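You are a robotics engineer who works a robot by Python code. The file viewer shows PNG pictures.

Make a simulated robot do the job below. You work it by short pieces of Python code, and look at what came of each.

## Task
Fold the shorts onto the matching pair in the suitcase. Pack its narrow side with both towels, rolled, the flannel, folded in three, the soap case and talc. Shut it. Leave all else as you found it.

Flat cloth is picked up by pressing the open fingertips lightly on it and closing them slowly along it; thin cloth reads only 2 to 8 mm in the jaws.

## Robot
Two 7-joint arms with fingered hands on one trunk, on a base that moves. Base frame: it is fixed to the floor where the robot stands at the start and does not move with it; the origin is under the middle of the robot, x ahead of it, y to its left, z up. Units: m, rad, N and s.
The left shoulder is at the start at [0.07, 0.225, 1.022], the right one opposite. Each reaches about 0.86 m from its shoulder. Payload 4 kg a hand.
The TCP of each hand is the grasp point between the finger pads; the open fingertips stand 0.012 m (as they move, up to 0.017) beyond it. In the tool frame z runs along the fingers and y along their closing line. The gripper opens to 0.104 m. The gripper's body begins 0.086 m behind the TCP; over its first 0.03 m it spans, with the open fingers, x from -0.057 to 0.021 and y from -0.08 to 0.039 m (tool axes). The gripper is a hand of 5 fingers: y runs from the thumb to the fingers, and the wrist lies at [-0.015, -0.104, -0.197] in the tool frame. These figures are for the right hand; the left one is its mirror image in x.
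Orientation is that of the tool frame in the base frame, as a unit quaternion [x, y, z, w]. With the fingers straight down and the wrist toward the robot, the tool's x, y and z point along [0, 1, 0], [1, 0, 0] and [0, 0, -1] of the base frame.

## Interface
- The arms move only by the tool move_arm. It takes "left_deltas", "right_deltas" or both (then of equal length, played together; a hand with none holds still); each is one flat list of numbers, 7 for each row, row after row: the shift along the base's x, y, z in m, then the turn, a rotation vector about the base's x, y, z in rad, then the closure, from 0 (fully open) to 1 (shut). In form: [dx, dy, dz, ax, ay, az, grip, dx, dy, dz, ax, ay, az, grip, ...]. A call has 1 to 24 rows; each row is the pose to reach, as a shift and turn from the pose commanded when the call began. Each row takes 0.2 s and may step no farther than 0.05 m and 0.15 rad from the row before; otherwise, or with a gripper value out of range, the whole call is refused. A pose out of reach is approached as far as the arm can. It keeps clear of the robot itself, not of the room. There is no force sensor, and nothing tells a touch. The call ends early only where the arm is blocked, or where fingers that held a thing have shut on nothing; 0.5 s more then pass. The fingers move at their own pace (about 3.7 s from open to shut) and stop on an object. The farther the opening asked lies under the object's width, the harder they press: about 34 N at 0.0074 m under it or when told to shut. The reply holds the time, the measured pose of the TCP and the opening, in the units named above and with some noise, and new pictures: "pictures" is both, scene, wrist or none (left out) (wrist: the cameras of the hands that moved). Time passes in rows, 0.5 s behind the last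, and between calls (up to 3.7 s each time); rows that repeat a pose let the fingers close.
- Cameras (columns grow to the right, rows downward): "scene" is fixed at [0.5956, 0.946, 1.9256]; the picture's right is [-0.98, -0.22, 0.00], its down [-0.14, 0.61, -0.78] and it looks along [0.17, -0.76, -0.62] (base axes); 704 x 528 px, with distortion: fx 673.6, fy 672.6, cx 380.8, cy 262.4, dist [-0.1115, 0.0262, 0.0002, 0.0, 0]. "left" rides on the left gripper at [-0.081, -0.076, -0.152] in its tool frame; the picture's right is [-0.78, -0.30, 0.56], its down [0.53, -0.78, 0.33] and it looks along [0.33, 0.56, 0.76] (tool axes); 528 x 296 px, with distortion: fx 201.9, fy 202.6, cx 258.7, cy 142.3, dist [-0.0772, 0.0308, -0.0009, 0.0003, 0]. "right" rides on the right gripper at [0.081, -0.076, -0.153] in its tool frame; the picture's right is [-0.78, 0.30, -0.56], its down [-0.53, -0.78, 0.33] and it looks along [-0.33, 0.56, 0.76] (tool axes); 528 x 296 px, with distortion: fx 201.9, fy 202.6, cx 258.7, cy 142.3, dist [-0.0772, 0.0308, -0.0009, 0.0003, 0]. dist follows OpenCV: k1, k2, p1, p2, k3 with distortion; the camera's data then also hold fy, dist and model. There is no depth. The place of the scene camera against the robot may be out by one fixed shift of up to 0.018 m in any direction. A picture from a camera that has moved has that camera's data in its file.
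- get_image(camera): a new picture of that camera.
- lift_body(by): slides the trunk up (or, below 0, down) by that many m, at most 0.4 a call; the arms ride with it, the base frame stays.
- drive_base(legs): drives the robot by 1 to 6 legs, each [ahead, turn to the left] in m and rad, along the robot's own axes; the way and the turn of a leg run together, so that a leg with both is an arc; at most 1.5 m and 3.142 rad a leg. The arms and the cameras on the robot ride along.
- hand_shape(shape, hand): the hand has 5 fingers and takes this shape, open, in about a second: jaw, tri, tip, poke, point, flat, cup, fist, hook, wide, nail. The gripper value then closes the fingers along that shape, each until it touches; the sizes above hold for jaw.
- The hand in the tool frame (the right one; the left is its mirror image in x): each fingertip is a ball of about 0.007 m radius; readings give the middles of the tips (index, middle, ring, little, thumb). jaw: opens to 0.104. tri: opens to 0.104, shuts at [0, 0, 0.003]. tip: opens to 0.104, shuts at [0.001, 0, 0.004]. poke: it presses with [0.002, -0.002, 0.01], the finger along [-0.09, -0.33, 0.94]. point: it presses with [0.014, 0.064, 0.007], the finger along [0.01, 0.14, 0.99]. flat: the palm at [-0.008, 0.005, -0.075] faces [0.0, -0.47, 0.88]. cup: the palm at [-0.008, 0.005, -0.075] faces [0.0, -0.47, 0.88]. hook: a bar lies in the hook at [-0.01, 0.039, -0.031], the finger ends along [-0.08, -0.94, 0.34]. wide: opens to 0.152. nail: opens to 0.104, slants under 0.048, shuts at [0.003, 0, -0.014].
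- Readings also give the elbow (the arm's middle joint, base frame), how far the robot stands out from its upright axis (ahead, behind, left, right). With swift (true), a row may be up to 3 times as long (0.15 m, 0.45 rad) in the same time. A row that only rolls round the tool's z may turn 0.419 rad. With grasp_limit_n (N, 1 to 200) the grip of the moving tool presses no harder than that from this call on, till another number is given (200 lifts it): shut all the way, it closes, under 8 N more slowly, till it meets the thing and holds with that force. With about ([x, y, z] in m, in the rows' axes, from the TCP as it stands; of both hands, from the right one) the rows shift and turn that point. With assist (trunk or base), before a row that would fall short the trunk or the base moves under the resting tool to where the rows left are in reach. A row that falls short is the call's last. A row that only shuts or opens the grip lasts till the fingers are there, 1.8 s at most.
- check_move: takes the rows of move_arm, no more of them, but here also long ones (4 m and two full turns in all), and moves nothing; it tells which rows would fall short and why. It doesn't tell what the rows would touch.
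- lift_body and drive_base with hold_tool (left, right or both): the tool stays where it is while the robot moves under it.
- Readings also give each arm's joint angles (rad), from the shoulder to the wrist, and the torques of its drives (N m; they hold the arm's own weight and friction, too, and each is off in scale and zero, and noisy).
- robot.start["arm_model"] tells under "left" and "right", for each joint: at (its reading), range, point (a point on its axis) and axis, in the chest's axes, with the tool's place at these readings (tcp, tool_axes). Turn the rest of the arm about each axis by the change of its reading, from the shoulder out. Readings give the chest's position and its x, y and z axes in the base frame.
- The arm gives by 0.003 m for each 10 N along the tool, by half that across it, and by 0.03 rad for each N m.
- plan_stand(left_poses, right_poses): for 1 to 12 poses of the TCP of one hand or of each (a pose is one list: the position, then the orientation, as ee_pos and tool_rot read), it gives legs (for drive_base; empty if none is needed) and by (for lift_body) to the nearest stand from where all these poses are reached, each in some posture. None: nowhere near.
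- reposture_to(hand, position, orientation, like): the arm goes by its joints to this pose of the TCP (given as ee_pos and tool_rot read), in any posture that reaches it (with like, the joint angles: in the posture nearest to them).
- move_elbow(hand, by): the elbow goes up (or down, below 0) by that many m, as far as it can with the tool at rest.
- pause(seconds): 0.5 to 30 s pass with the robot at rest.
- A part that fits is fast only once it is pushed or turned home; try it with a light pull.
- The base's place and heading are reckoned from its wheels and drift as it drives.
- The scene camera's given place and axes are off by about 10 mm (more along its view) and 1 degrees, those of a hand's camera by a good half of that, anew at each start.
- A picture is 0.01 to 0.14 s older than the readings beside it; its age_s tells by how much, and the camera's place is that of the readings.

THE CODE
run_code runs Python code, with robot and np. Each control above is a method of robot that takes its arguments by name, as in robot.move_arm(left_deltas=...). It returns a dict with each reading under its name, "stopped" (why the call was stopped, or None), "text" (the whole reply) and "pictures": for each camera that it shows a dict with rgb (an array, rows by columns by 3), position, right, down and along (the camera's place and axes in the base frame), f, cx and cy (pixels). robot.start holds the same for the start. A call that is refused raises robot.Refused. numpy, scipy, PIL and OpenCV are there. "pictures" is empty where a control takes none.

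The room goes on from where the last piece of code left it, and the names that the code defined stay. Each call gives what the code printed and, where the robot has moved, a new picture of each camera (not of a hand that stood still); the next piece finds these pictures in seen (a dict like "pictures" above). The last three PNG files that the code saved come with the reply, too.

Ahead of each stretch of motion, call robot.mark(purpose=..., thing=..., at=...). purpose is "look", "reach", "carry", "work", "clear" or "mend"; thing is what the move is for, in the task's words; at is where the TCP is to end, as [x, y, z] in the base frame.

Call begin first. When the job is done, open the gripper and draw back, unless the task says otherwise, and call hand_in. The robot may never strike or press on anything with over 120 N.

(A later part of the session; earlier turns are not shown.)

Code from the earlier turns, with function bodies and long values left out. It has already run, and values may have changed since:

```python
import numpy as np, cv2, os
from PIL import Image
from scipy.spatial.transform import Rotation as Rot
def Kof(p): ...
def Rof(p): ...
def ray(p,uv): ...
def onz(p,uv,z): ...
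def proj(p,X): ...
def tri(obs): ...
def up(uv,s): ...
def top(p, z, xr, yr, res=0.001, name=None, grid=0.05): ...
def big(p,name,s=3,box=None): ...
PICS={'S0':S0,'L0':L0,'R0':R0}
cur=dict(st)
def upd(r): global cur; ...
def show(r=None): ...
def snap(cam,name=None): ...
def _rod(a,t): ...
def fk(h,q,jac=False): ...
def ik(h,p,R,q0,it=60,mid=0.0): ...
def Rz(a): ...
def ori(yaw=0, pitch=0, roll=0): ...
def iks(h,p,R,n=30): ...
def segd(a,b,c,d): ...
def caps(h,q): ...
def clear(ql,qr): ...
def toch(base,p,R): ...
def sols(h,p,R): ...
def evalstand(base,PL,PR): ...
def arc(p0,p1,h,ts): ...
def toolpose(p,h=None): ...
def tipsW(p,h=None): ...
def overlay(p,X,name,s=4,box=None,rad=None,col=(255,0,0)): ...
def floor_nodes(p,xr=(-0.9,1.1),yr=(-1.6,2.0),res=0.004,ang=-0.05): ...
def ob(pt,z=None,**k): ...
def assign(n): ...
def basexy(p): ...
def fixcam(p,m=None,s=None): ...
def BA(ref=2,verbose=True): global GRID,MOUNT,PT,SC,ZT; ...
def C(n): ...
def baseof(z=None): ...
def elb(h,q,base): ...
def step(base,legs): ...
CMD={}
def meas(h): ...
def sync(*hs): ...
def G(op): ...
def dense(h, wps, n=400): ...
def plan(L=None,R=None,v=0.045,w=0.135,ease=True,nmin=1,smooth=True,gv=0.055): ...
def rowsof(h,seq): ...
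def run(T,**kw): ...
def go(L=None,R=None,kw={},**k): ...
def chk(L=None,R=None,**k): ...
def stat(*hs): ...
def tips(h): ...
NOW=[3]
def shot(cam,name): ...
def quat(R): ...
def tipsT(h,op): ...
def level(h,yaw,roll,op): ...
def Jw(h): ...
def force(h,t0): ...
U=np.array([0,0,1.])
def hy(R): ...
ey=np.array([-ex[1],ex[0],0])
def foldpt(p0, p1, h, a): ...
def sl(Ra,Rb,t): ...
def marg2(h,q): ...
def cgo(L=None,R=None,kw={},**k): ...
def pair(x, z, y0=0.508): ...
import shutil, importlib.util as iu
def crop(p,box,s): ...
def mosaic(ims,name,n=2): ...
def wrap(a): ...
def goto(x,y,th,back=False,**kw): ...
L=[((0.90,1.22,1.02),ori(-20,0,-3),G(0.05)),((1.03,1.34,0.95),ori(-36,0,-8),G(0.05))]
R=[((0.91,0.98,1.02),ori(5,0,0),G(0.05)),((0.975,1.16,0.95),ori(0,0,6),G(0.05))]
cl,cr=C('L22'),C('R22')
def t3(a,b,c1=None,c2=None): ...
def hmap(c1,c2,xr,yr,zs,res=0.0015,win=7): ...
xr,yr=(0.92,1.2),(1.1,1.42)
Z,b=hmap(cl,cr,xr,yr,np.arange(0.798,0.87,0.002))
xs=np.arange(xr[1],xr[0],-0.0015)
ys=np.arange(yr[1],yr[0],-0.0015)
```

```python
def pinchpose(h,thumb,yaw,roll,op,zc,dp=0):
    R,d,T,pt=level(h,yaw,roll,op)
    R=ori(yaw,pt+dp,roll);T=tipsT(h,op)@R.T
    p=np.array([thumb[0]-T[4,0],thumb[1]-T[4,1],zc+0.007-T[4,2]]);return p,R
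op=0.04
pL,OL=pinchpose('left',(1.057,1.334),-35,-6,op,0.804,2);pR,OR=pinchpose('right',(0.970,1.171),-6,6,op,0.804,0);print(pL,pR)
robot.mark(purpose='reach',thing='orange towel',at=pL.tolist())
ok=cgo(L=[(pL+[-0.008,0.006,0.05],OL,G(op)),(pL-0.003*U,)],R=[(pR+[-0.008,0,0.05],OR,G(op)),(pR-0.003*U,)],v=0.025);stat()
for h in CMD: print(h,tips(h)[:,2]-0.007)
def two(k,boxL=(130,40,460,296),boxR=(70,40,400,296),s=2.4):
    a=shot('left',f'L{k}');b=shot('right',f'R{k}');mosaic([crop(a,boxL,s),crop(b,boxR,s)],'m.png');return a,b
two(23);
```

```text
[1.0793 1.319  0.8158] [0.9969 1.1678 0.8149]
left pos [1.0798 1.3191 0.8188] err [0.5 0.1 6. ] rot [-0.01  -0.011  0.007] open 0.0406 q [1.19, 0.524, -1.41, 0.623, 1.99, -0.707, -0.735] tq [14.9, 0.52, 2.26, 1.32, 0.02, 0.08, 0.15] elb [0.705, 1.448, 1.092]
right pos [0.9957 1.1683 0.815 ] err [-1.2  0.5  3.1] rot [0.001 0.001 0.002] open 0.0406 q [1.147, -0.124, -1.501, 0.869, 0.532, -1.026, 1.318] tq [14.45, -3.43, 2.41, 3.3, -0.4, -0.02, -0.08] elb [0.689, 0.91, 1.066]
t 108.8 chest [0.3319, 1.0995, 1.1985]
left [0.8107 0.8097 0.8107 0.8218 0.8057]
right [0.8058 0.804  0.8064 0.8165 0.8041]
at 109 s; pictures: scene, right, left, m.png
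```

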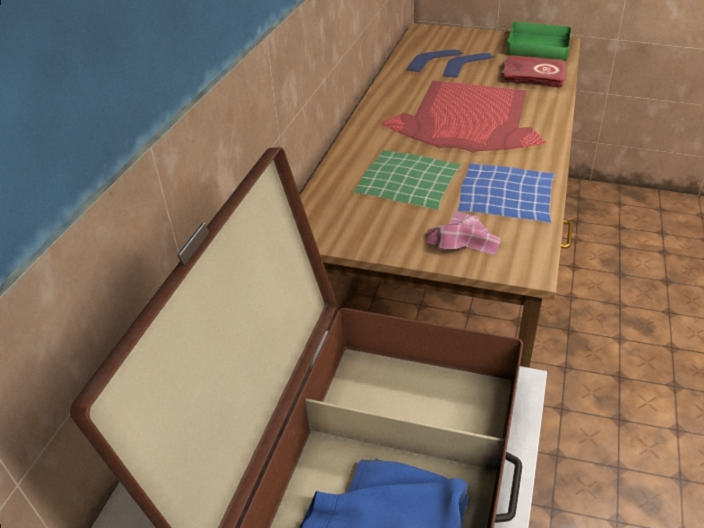

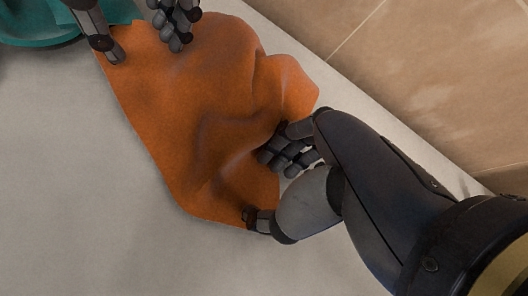

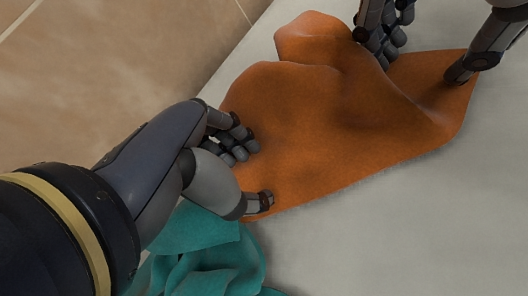

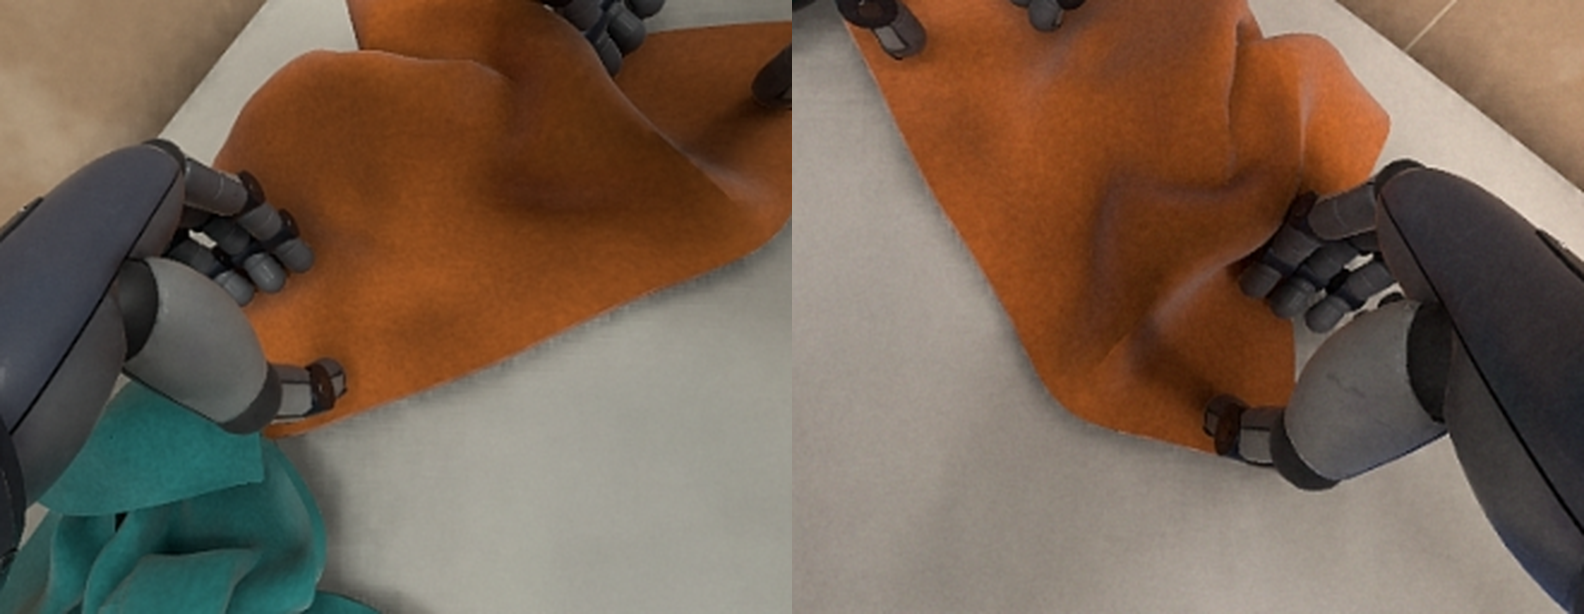

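```python
def closeseq(h,anchor,R,op0,op1=0.004,n=9,dz=0):
    # close with the thumb (anchor=4) or index (0) tip held still
    A=CMD[h][0]+CMD[h][1]@tipsT(h,op0)[anchor]+[0,0,dz];s=[]
    for o in np.linspace(op0,op1,n): s.append((A-R@tipsT(h,max(o,0.008))[anchor],R,G(o)))
    s.append((s[-1][0],R,1.0));return s
pt=level('left',-35,-6,0.04)[3];OLb=ori(-35,pt+7,-6)
robot.mark(purpose='work',thing='orange towel',at=pL.tolist())
run({'left':closeseq('left',4,OLb,0.04,dz=0.0005),'right':closeseq('right',4,OR,0.04)},grasp_limit_n=14);stat()
for h in CMD: print(h,cur[h+'_fingertips'])
two(24);
```

```text
left pos [1.0672 1.3275 0.8176] err [ 1.3 -0.8  4.6] rot [-0.007 -0.012  0.001] open 0.0122 q [1.126, 0.646, -1.368, 0.815, 1.995, -0.602, -0.737] tq [14.14, 1.55, 2.7, 1.29, -0.02, -0.14, 0.12] elb [0.682, 1.484, 1.083]
right pos [0.9814 1.1698 0.8144] err [0.4 0.3 3.2] rot [-0.002 -0.002  0.002] open 0.0091 q [1.134, -0.091, -1.508, 0.965, 0.499, -1.079, 1.367] tq [13.36, -4.68, 2.53, 3.07, 0.03, -0.23, -0.08] elb [0.688, 0.899, 1.061]
t 111.6 chest [0.3329, 1.0993, 1.1983]
left [[-0.0066, 0.0111, 0.004], [0.0109, 0.016, 0.0034], [0.0277, 0.0104, 0.0009], [0.0426, 0.0112, -0.012], [-0.0012, -0.0058, 0.001]]
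right [[0.0048, 0.0117, 0.004], [-0.0111, 0.0113, 0.0039], [-0.0279, 0.0085, 0.001], [-0.0432, 0.0104, -0.0121], [0.0006, -0.0052, 0.0011]]
at 112 s; pictures: scene, right, left, m.png
```

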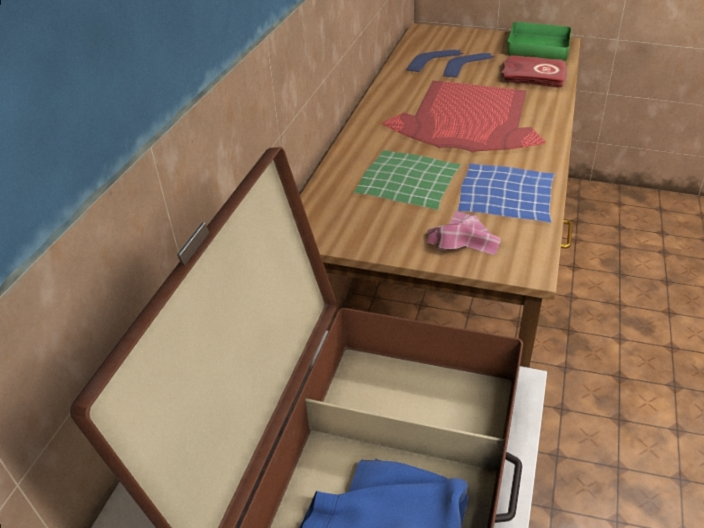

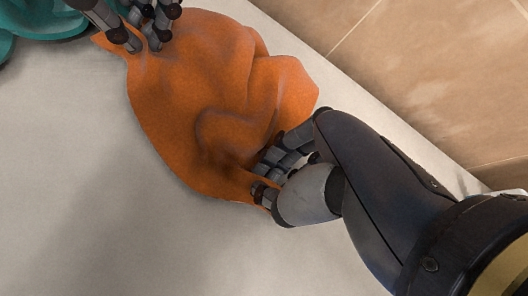

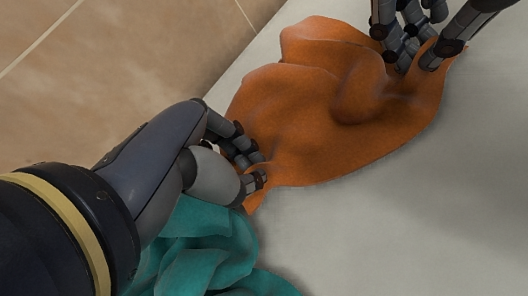

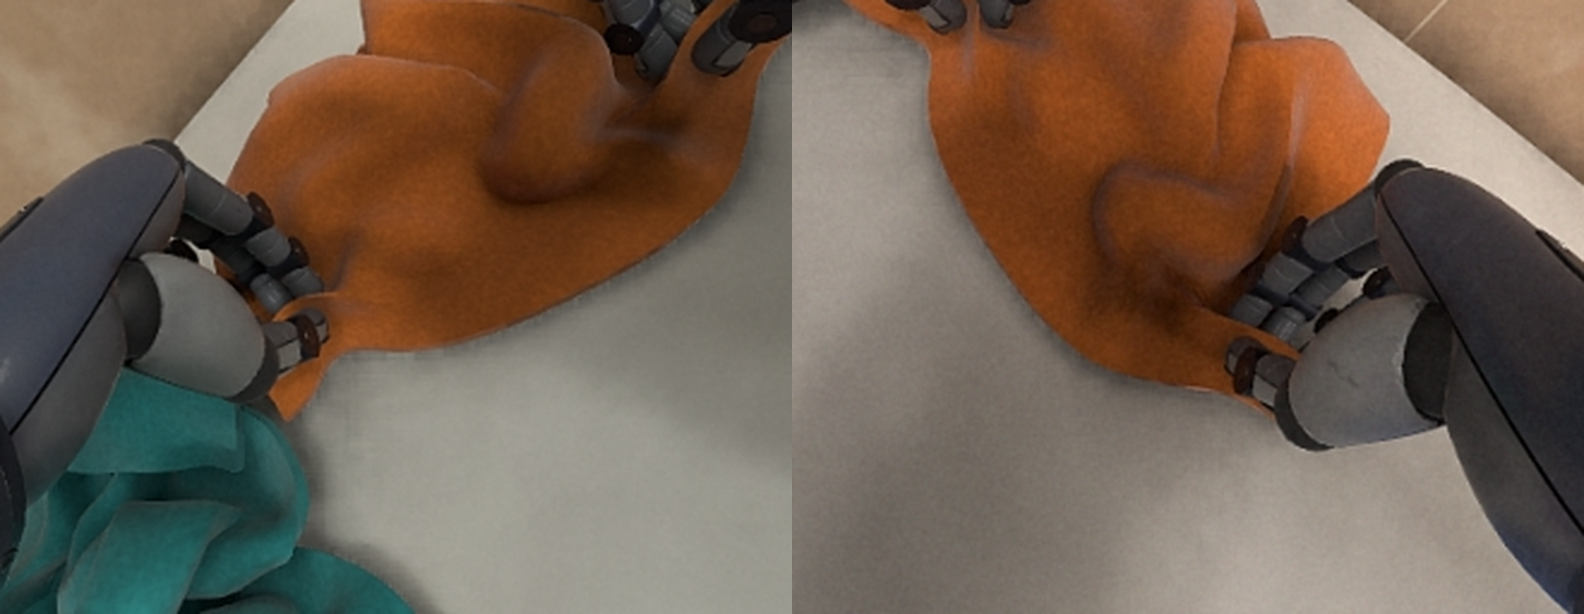

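```python
def pr(x,z,yc=1.07,sep=0.205):
    c=np.array([x,yc-(x-0.9)*0.064,z]);return c+ey*sep/2,c-ey*sep/2
def op2(pitch,yi=4,ro=3):  # orientations of both hands, pitched about the table's y
    Q=Rot.from_rotvec(-ey*np.radians(pitch)).as_matrix()
    return Q@ori(-3.7-yi,0,-ro),Q@ori(-3.7+yi,0,ro)
robot.mark(purpose='work',thing='orange towel',at=pr(0.86,1.30)[0].tolist())
a=pr(0.95,1.10,1.11,0.20);b=pr(0.86,1.30)
L=[((1.05,1.315,0.86),),((1.01,1.265,0.96),ori(-20,5,-5)),(a[0],op2(8)[0]),(b[0],op2(15)[0])]
R=[((0.98,1.145,0.86),),((0.97,1.075,0.96),ori(0,5,4)),(a[1],op2(8)[1]),(b[1],op2(15)[1])]
cgo(L=L,R=R,v=0.04);stat()
two(25,(0,0,528,296),(0,0,528,296),1.5);
```

```text
left pos [0.8664 1.1758 1.3005] err [-0.2  0.9  0.5] rot [ 0.001 -0.001  0.003] open 0.0038 q [2.211, 0.696, -1.475, 1.871, 1.384, -1.489, 1.143] tq [14.21, -2.82, 7.24, -1.47, -0.7, 0.54, 0.17] elb [0.645, 1.5, 1.358]
right pos [0.8538 0.9708 1.3   ] err [0.4 0.5 0. ] rot [-0.001 -0.003  0.001] open 0.0074 q [1.869, 0.553, -1.044, 1.85, 1.154, -1.777, 1.073] tq [12.9, -2.08, 4.25, -1.25, -0.98, 0.44, -0.05] elb [0.651, 0.693, 1.293]
t 115.8 chest [0.3345, 1.0997, 1.1979]
at 116 s; pictures: scene, right, left, m.png
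```

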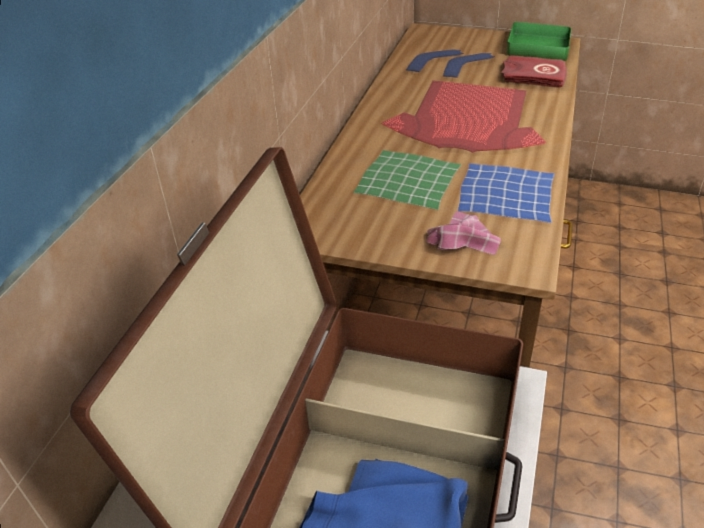

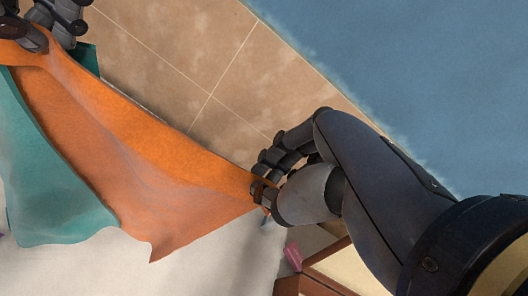

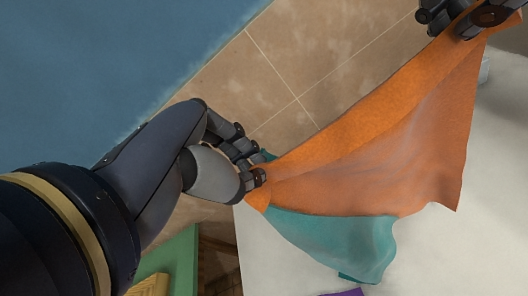

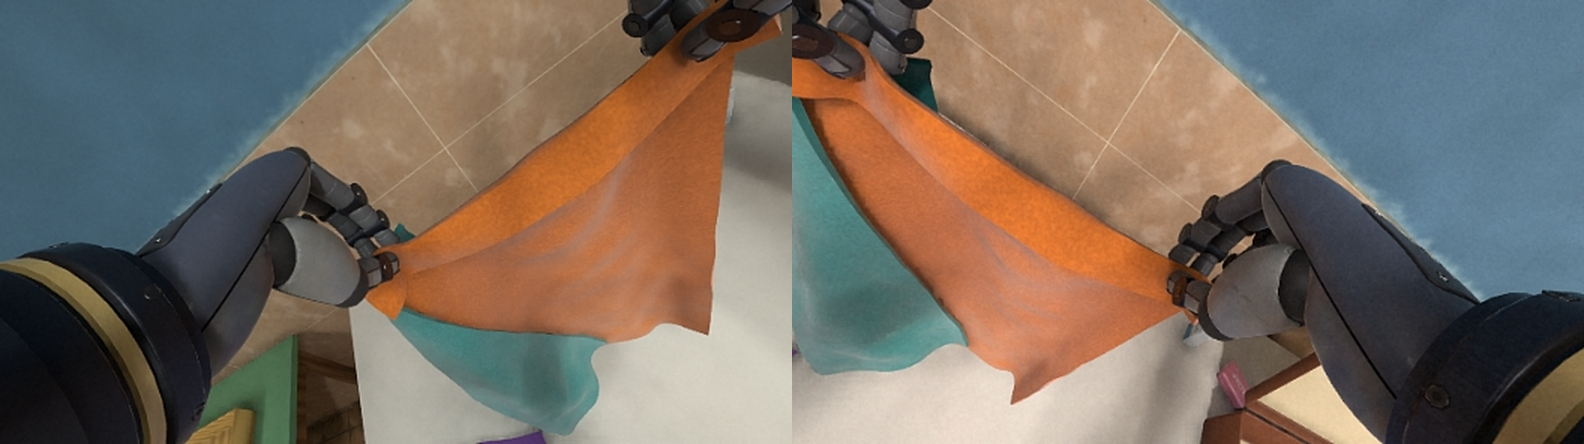

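```python
cl,cr=C('L25'),C('R25')
big(cl,'L.png',4,(200,60,528,296));big(cr,'R.png',4,(0,10,330,296))
print(cur['left_fingertips'],cur['right_fingertips'])
```

```text
[[-0.0066, 0.0111, 0.004], [0.0111, 0.0093, 0.0041], [0.0287, 0.0037, -0.0005], [0.043, 0.0064, -0.0129], [-0.0007, -0.0046, 0.0009]] [[0.006, 0.0123, 0.0037], [-0.0108, 0.0107, 0.004], [-0.0268, 0.0061, 0.0015], [-0.0435, 0.008, -0.0123], [0.0017, -0.0046, 0.0004]]
at 116 s; pictures: L.png, R.png
```

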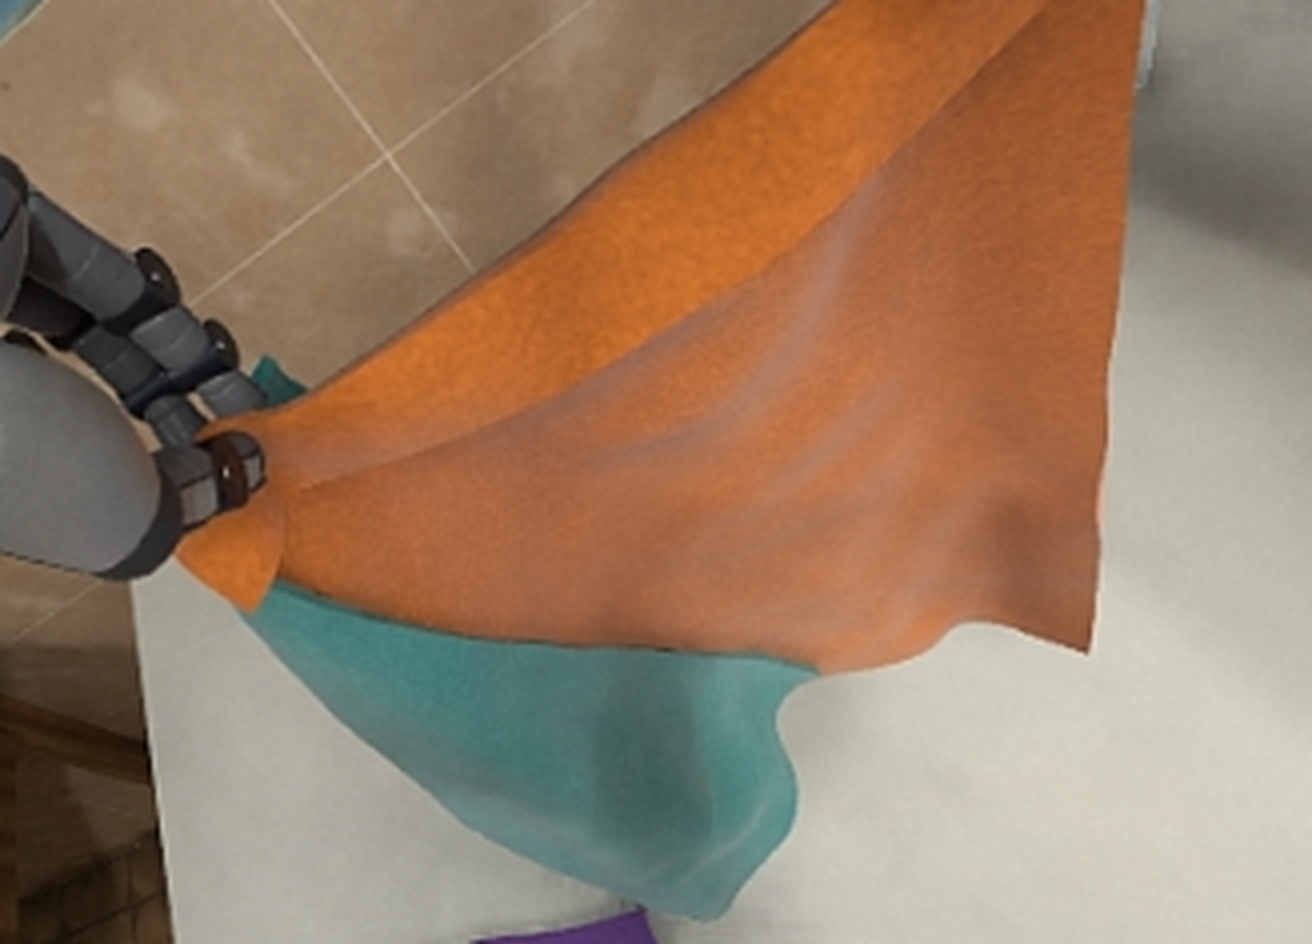

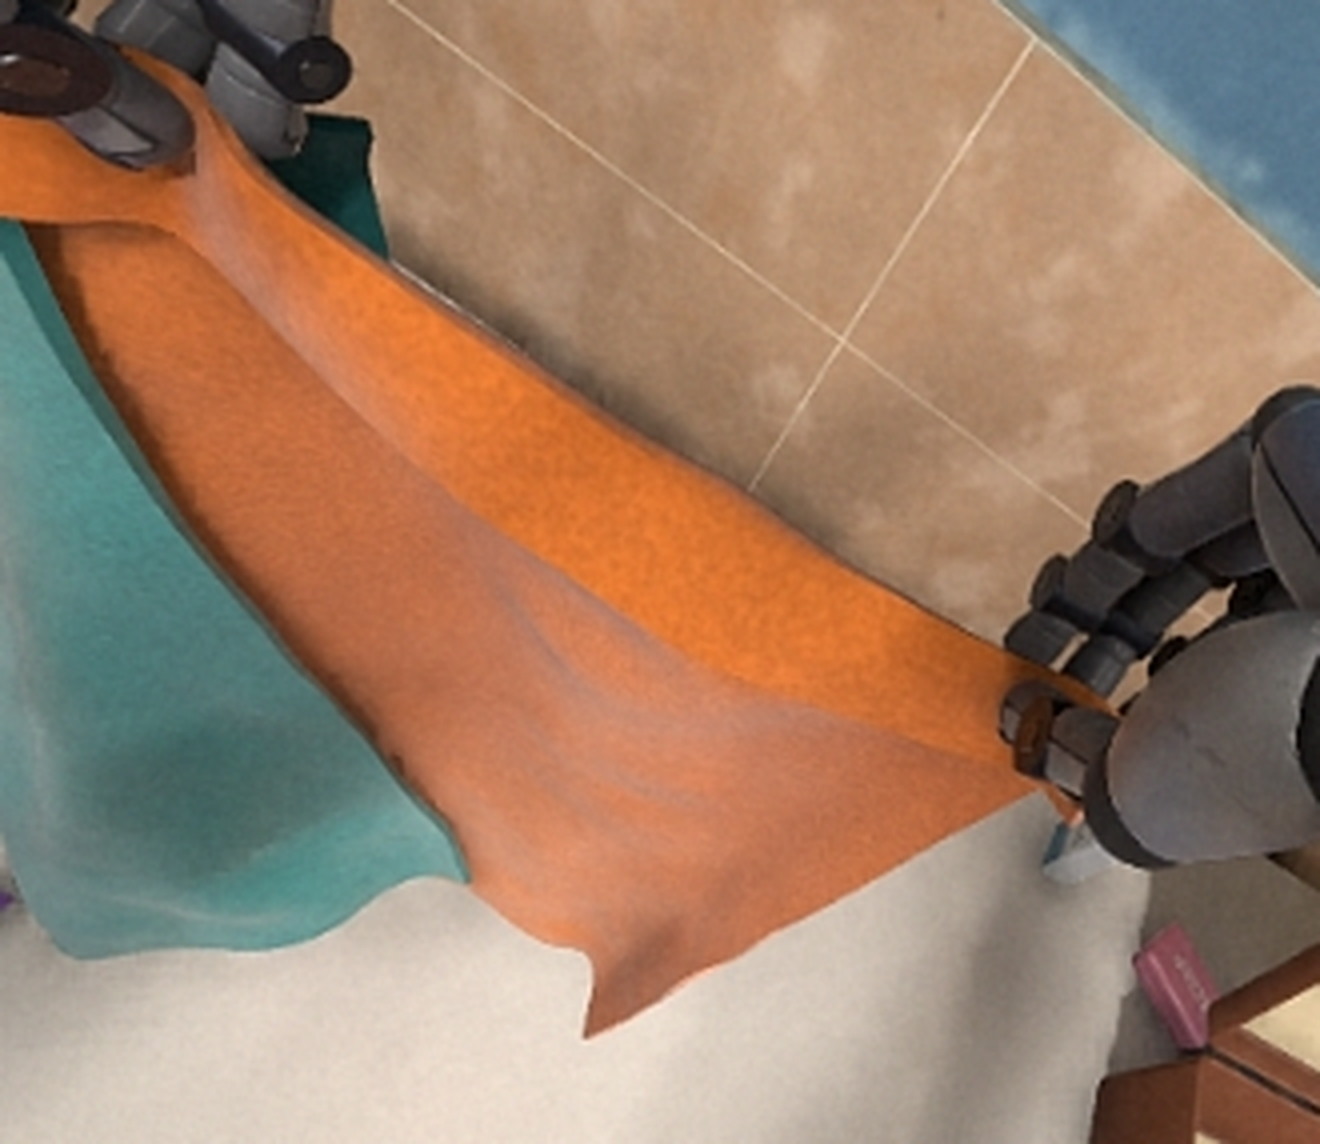

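```python
cl,cr=two(26,(200,60,528,296),(0,60,328,296),2.4)
def t24(a,b):
    X,e=tri([(cl,up(a,2.4)+(200,60)),(cr,up((b[0]-787,b[1]),2.4)+(0,60))]);return np.r_[X,e[0]].round(4)
```

```text
at 120 s; pictures: m.png
```

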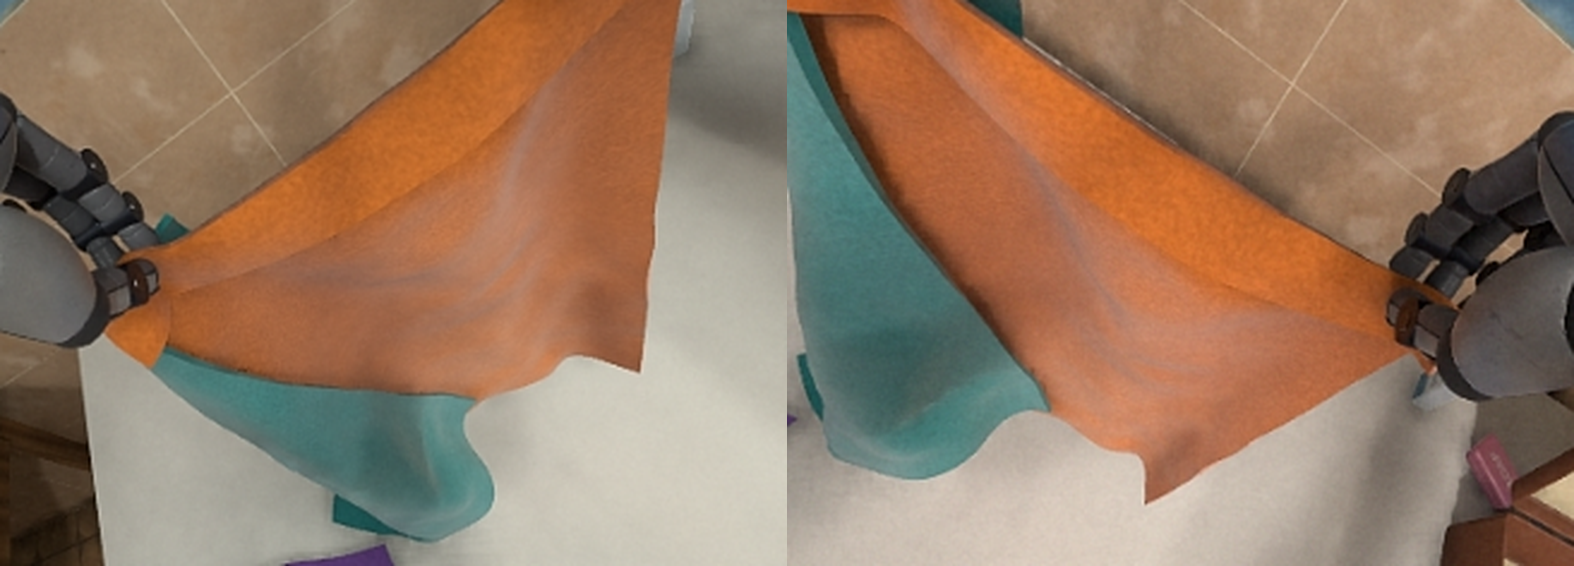

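```python
print('orange',t24((641,374),(1146,504)),'tealD',t24((478,399),(1050,411)),'E',onz(cl,up((333,521),2.4)+(200,60),0.803))
```

```text
orange [0.8394 0.9629 0.8493 0.0014] tealD [0.8732 1.0827 0.8868 0.0002] E [0.8645 1.2825 0.803 ]
at 120 s; pictures: none, as the robot has not moved
```

```python
robot.mark(purpose='mend',thing='both towels',at=[0.775,1.14,0.83])
def prl(x,y,z,sep=0.205): l=np.array([x,y,z]);return l,l-ey*sep
P=[(0.98,1.25,1.32,25),(1.11,1.35,1.29,38),(1.09,1.34,1.22,36),(0.99,1.28,1.09,25),(0.88,1.21,0.955,12),(0.80,1.16,0.865,3),(0.775,1.14,0.83,0)]
cgo(L=[(prl(*p[:3])[0],op2(p[3])[0]) for p in P],R=[(prl(*p[:3])[1],op2(p[3])[1]) for p in P],v=0.035);stat()
two(27,(0,0,528,296),(0,0,528,296),1.5);
```

```text
left pos [0.7752 1.1404 0.8299] err [ 0.2  0.4 -0.1] rot [ 0.     0.004 -0.   ] open 0.0034 q [1.218, 0.635, -1.813, 2.155, 0.415, -1.351, 1.703] tq [14.37, -0.76, 6.61, 3.15, -0.35, 0.01, 0.21] elb [0.69, 1.481, 1.098]
right pos [0.7625 0.9356 0.8305] err [0.6 0.2 0.5] rot [-0.     0.004  0.002] open 0.005 q [1.215, 0.853, -1.813, 2.213, 0.398, -1.215, 1.6] tq [10.68, 1.39, 4.02, 4.31, -0.82, -0.23, -0.01] elb [0.587, 0.62, 1.113]
t 128.2 chest [0.3345, 1.0998, 1.1986]
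at 128 s; pictures: scene, right, left, m.png
```

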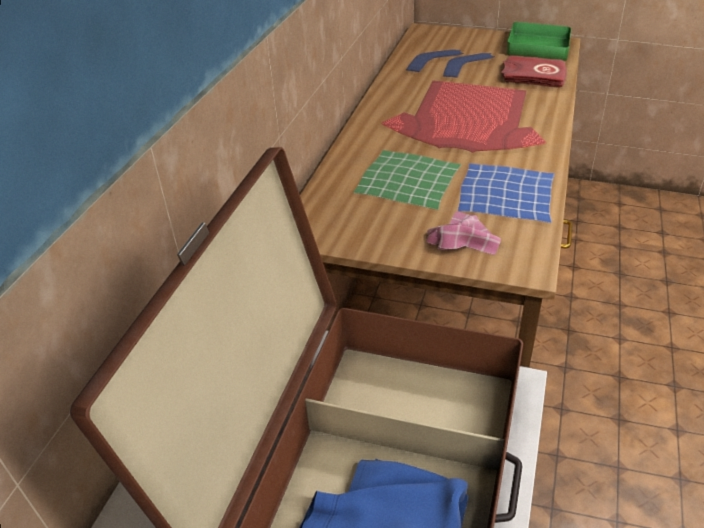

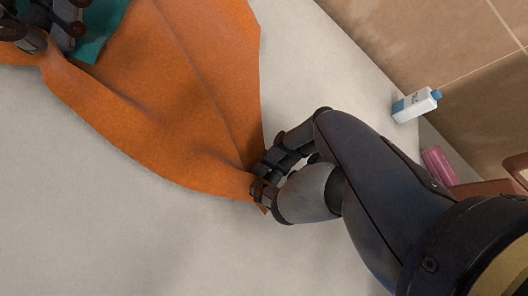

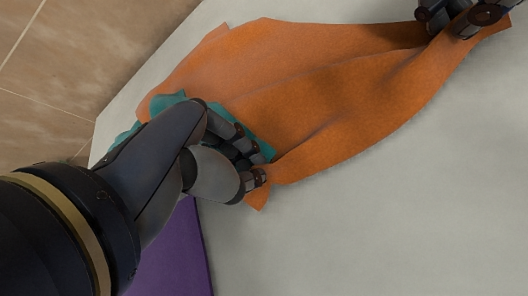

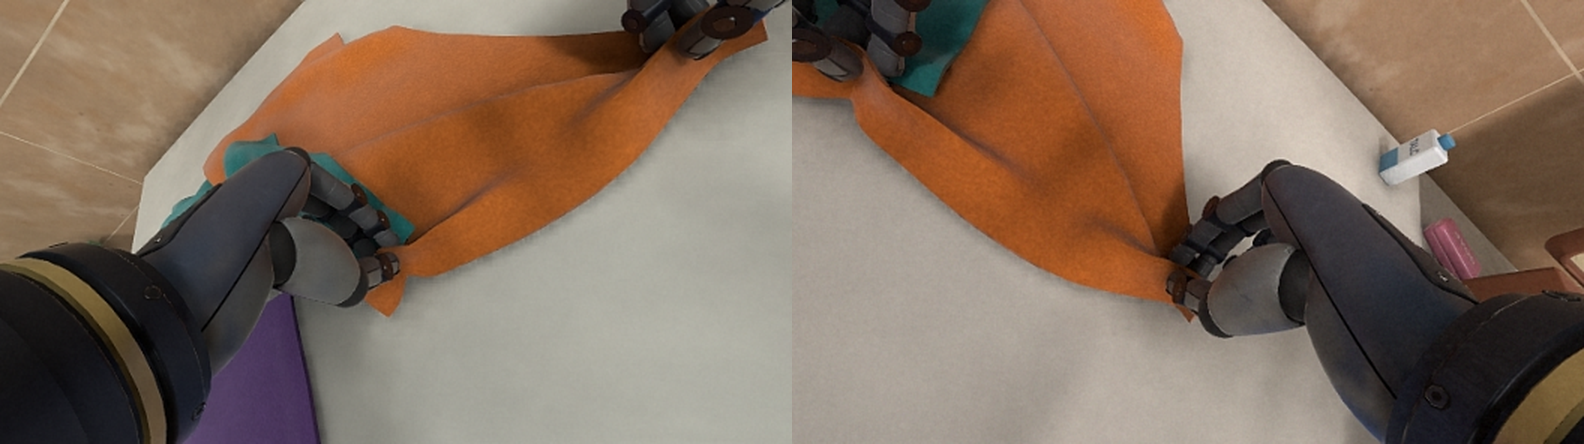

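```python
robot.mark(purpose='mend',thing='both towels',at=[0.80,1.22,0.95])
cgo(L=[((0.775,1.141,0.835),None,G(0.03)),((0.775,1.15,0.87),None,G(0.04)),((0.80,1.25,0.97),ori(-15,0,-3),G(0.04))],v=0.04);stat('left')
cl=shot('left','L28');big(cl,'L.png',2.5);top(cl,0.808,(0.68,1.3),(0.85,1.55),0.0008,'tL.png',0.05);
```

```text
left pos [0.7996 1.2508 0.9708] err [-0.4  0.8  0.8] rot [-0.001 -0.002  0.005] open 0.0387 q [1.529, 1.114, -1.646, 2.34, 0.902, -1.168, 1.203] tq [12.11, -1.0, 7.4, 1.18, -0.36, 0.45, 0.12] elb [0.603, 1.594, 1.19]
t 131.5 chest [0.3344, 1.0998, 1.1984]
at 132 s; pictures: scene, left, L.png, tL.png
```

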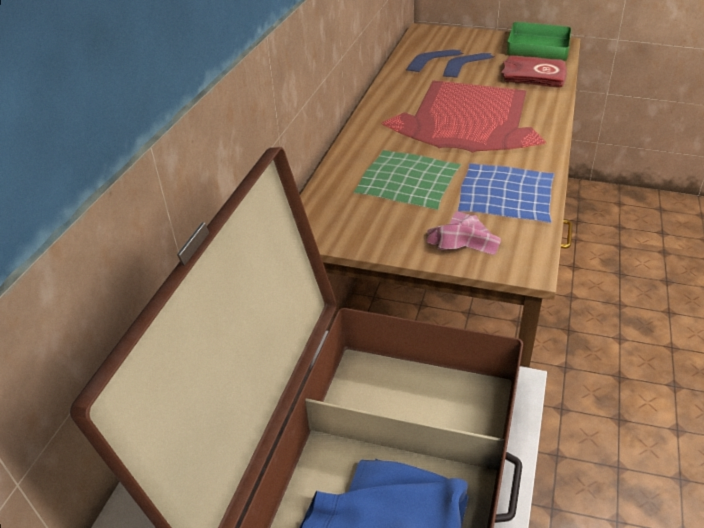

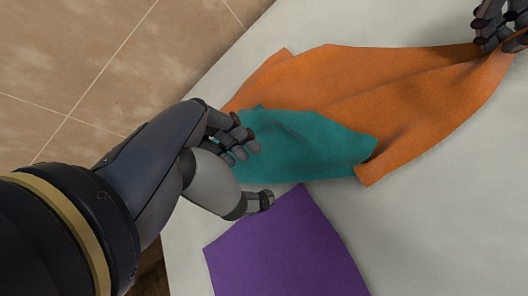

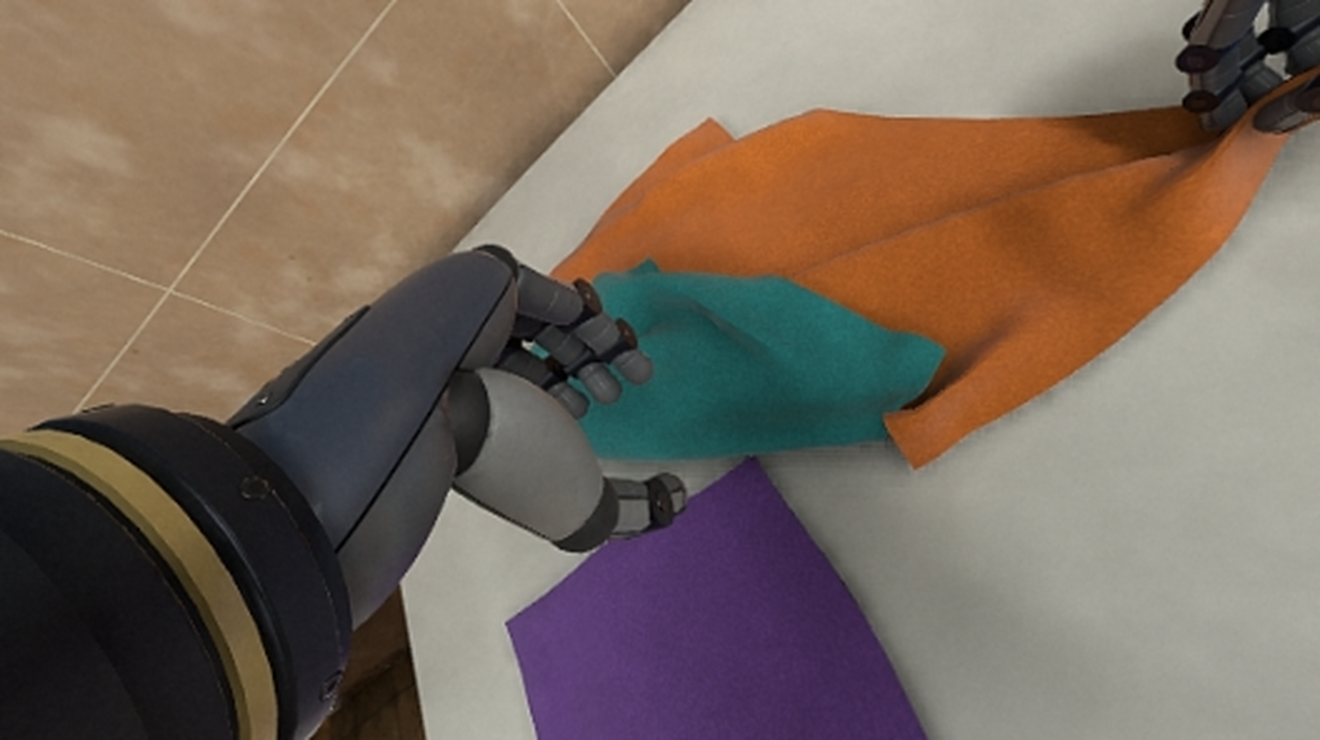

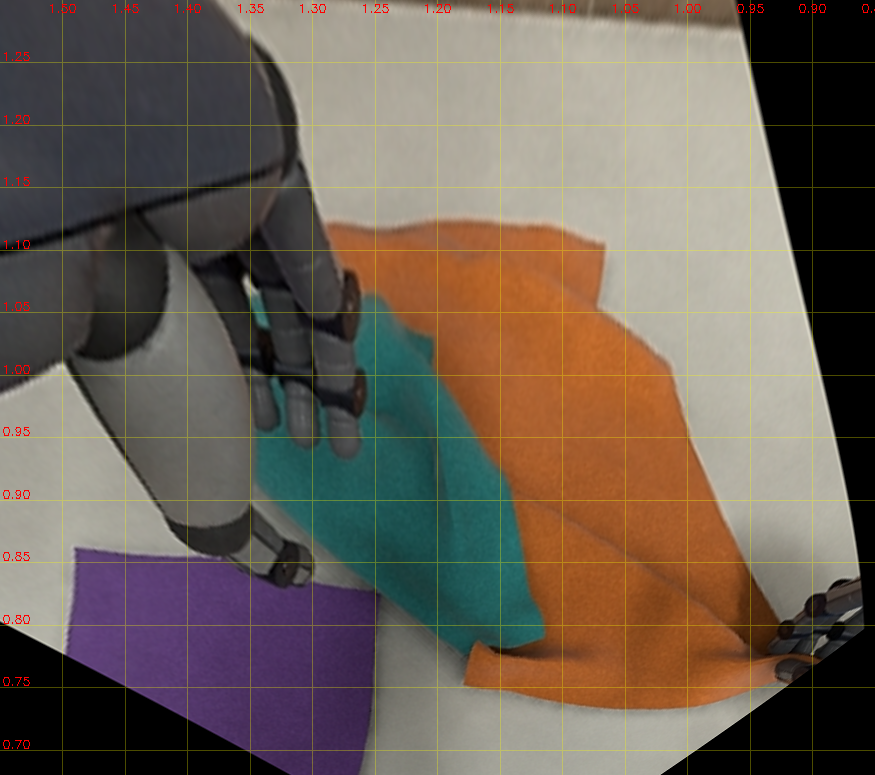

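```python
robot.mark(purpose='mend',thing='both towels',at=[0.89,1.283,0.818])
Rp=ori(-50,0,0)
ok=cgo(L=[((0.885,1.28,0.87),Rp,G(0.008)),((0.888,1.278,0.816),)],v=0.04);stat('left')
if ok:
    robot.mark(purpose='mend',thing='orange towel',at=[0.69,0.72,0.825])
    cgo(R=[((0.74,0.83,0.85),ori(0,0,3)),((0.69,0.72,0.825),ori(-8,0,0))],v=0.035);stat('right')
two(29,(0,0,528,296),(0,0,528,296),1.5);
```

```text
left pos [0.8888 1.2772 0.82  ] err [ 0.8 -0.8  4. ] rot [-0.006 -0.006 -0.002] open 0.0102 q [1.344, 0.972, -1.833, 1.695, 1.401, -0.492, -0.044] tq [10.98, -0.01, 4.37, 1.63, 0.19, -0.03, 0.2] elb [0.633, 1.567, 1.147]
t 133.7 chest [0.3332, 1.0991, 1.1973]
right pos [0.6905 0.7236 0.8265] err [0.5 3.6 1.5] rot [ 0.005 -0.003  0.008] open 0.0035 q [1.171, 1.545, -1.878, 2.286, 0.307, -0.798, 1.405] tq [4.47, 9.86, 3.44, 0.32, -0.73, -2.41, -0.45] elb [0.388, 0.54, 1.182]
t 136.1 chest [0.334, 1.0997, 1.1981]
at 136 s; pictures: scene, right, left, m.png
```

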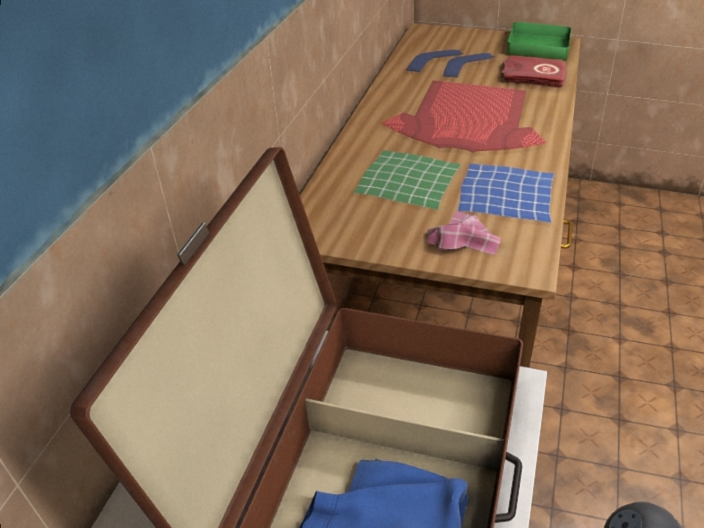

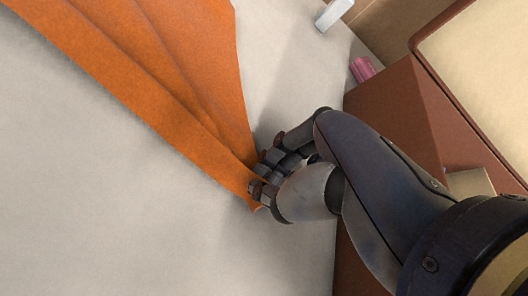

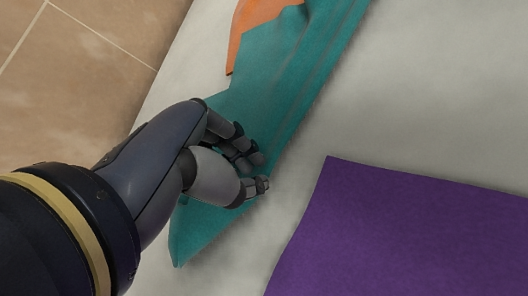

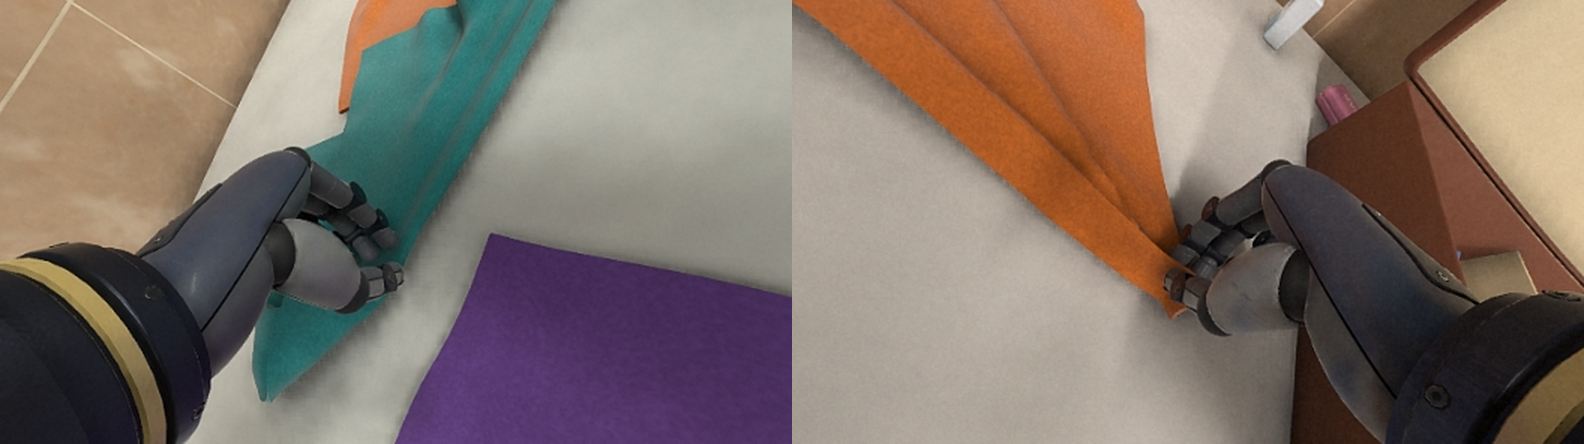

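```python
robot.mark(purpose='mend',thing='both towels',at=[0.82,1.10,0.93])
cgo(L=[((0.888,1.278,0.822),),((0.885,1.27,0.87),),((0.80,1.11,0.93),ori(-20,0,0),G(0.04))],R=[((0.694,0.735,0.826),),((0.695,0.74,0.826),),(None,)],v=0.04);stat()
cl=shot('left','L30');big(cl,'L.png',3);top(cl,0.808,(0.62,1.2),(0.65,1.3),0.0008,'tL.png',0.05);
```

```text
left pos [0.7996 1.1104 0.9307] err [-0.4  0.4  0.7] rot [-0.    -0.003 -0.002] open 0.0398 q [1.436, 0.602, -1.677, 2.169, 0.733, -1.339, 1.407] tq [15.56, -0.58, 7.26, 1.71, -0.41, 0.27, 0.11] elb [0.711, 1.47, 1.158]
right pos [0.6952 0.7402 0.827 ] err [0.2 0.2 1. ] rot [-0.003  0.003  0.002] open 0.0035 q [1.164, 1.491, -1.866, 2.307, 0.298, -0.874, 1.442] tq [5.48, 5.55, 3.71, 3.83, -0.73, 0.08, 0.03] elb [0.405, 0.541, 1.175]
t 138.3 chest [0.3343, 1.0998, 1.1983]
at 138 s; pictures: scene, right, left, L.png, tL.png
```

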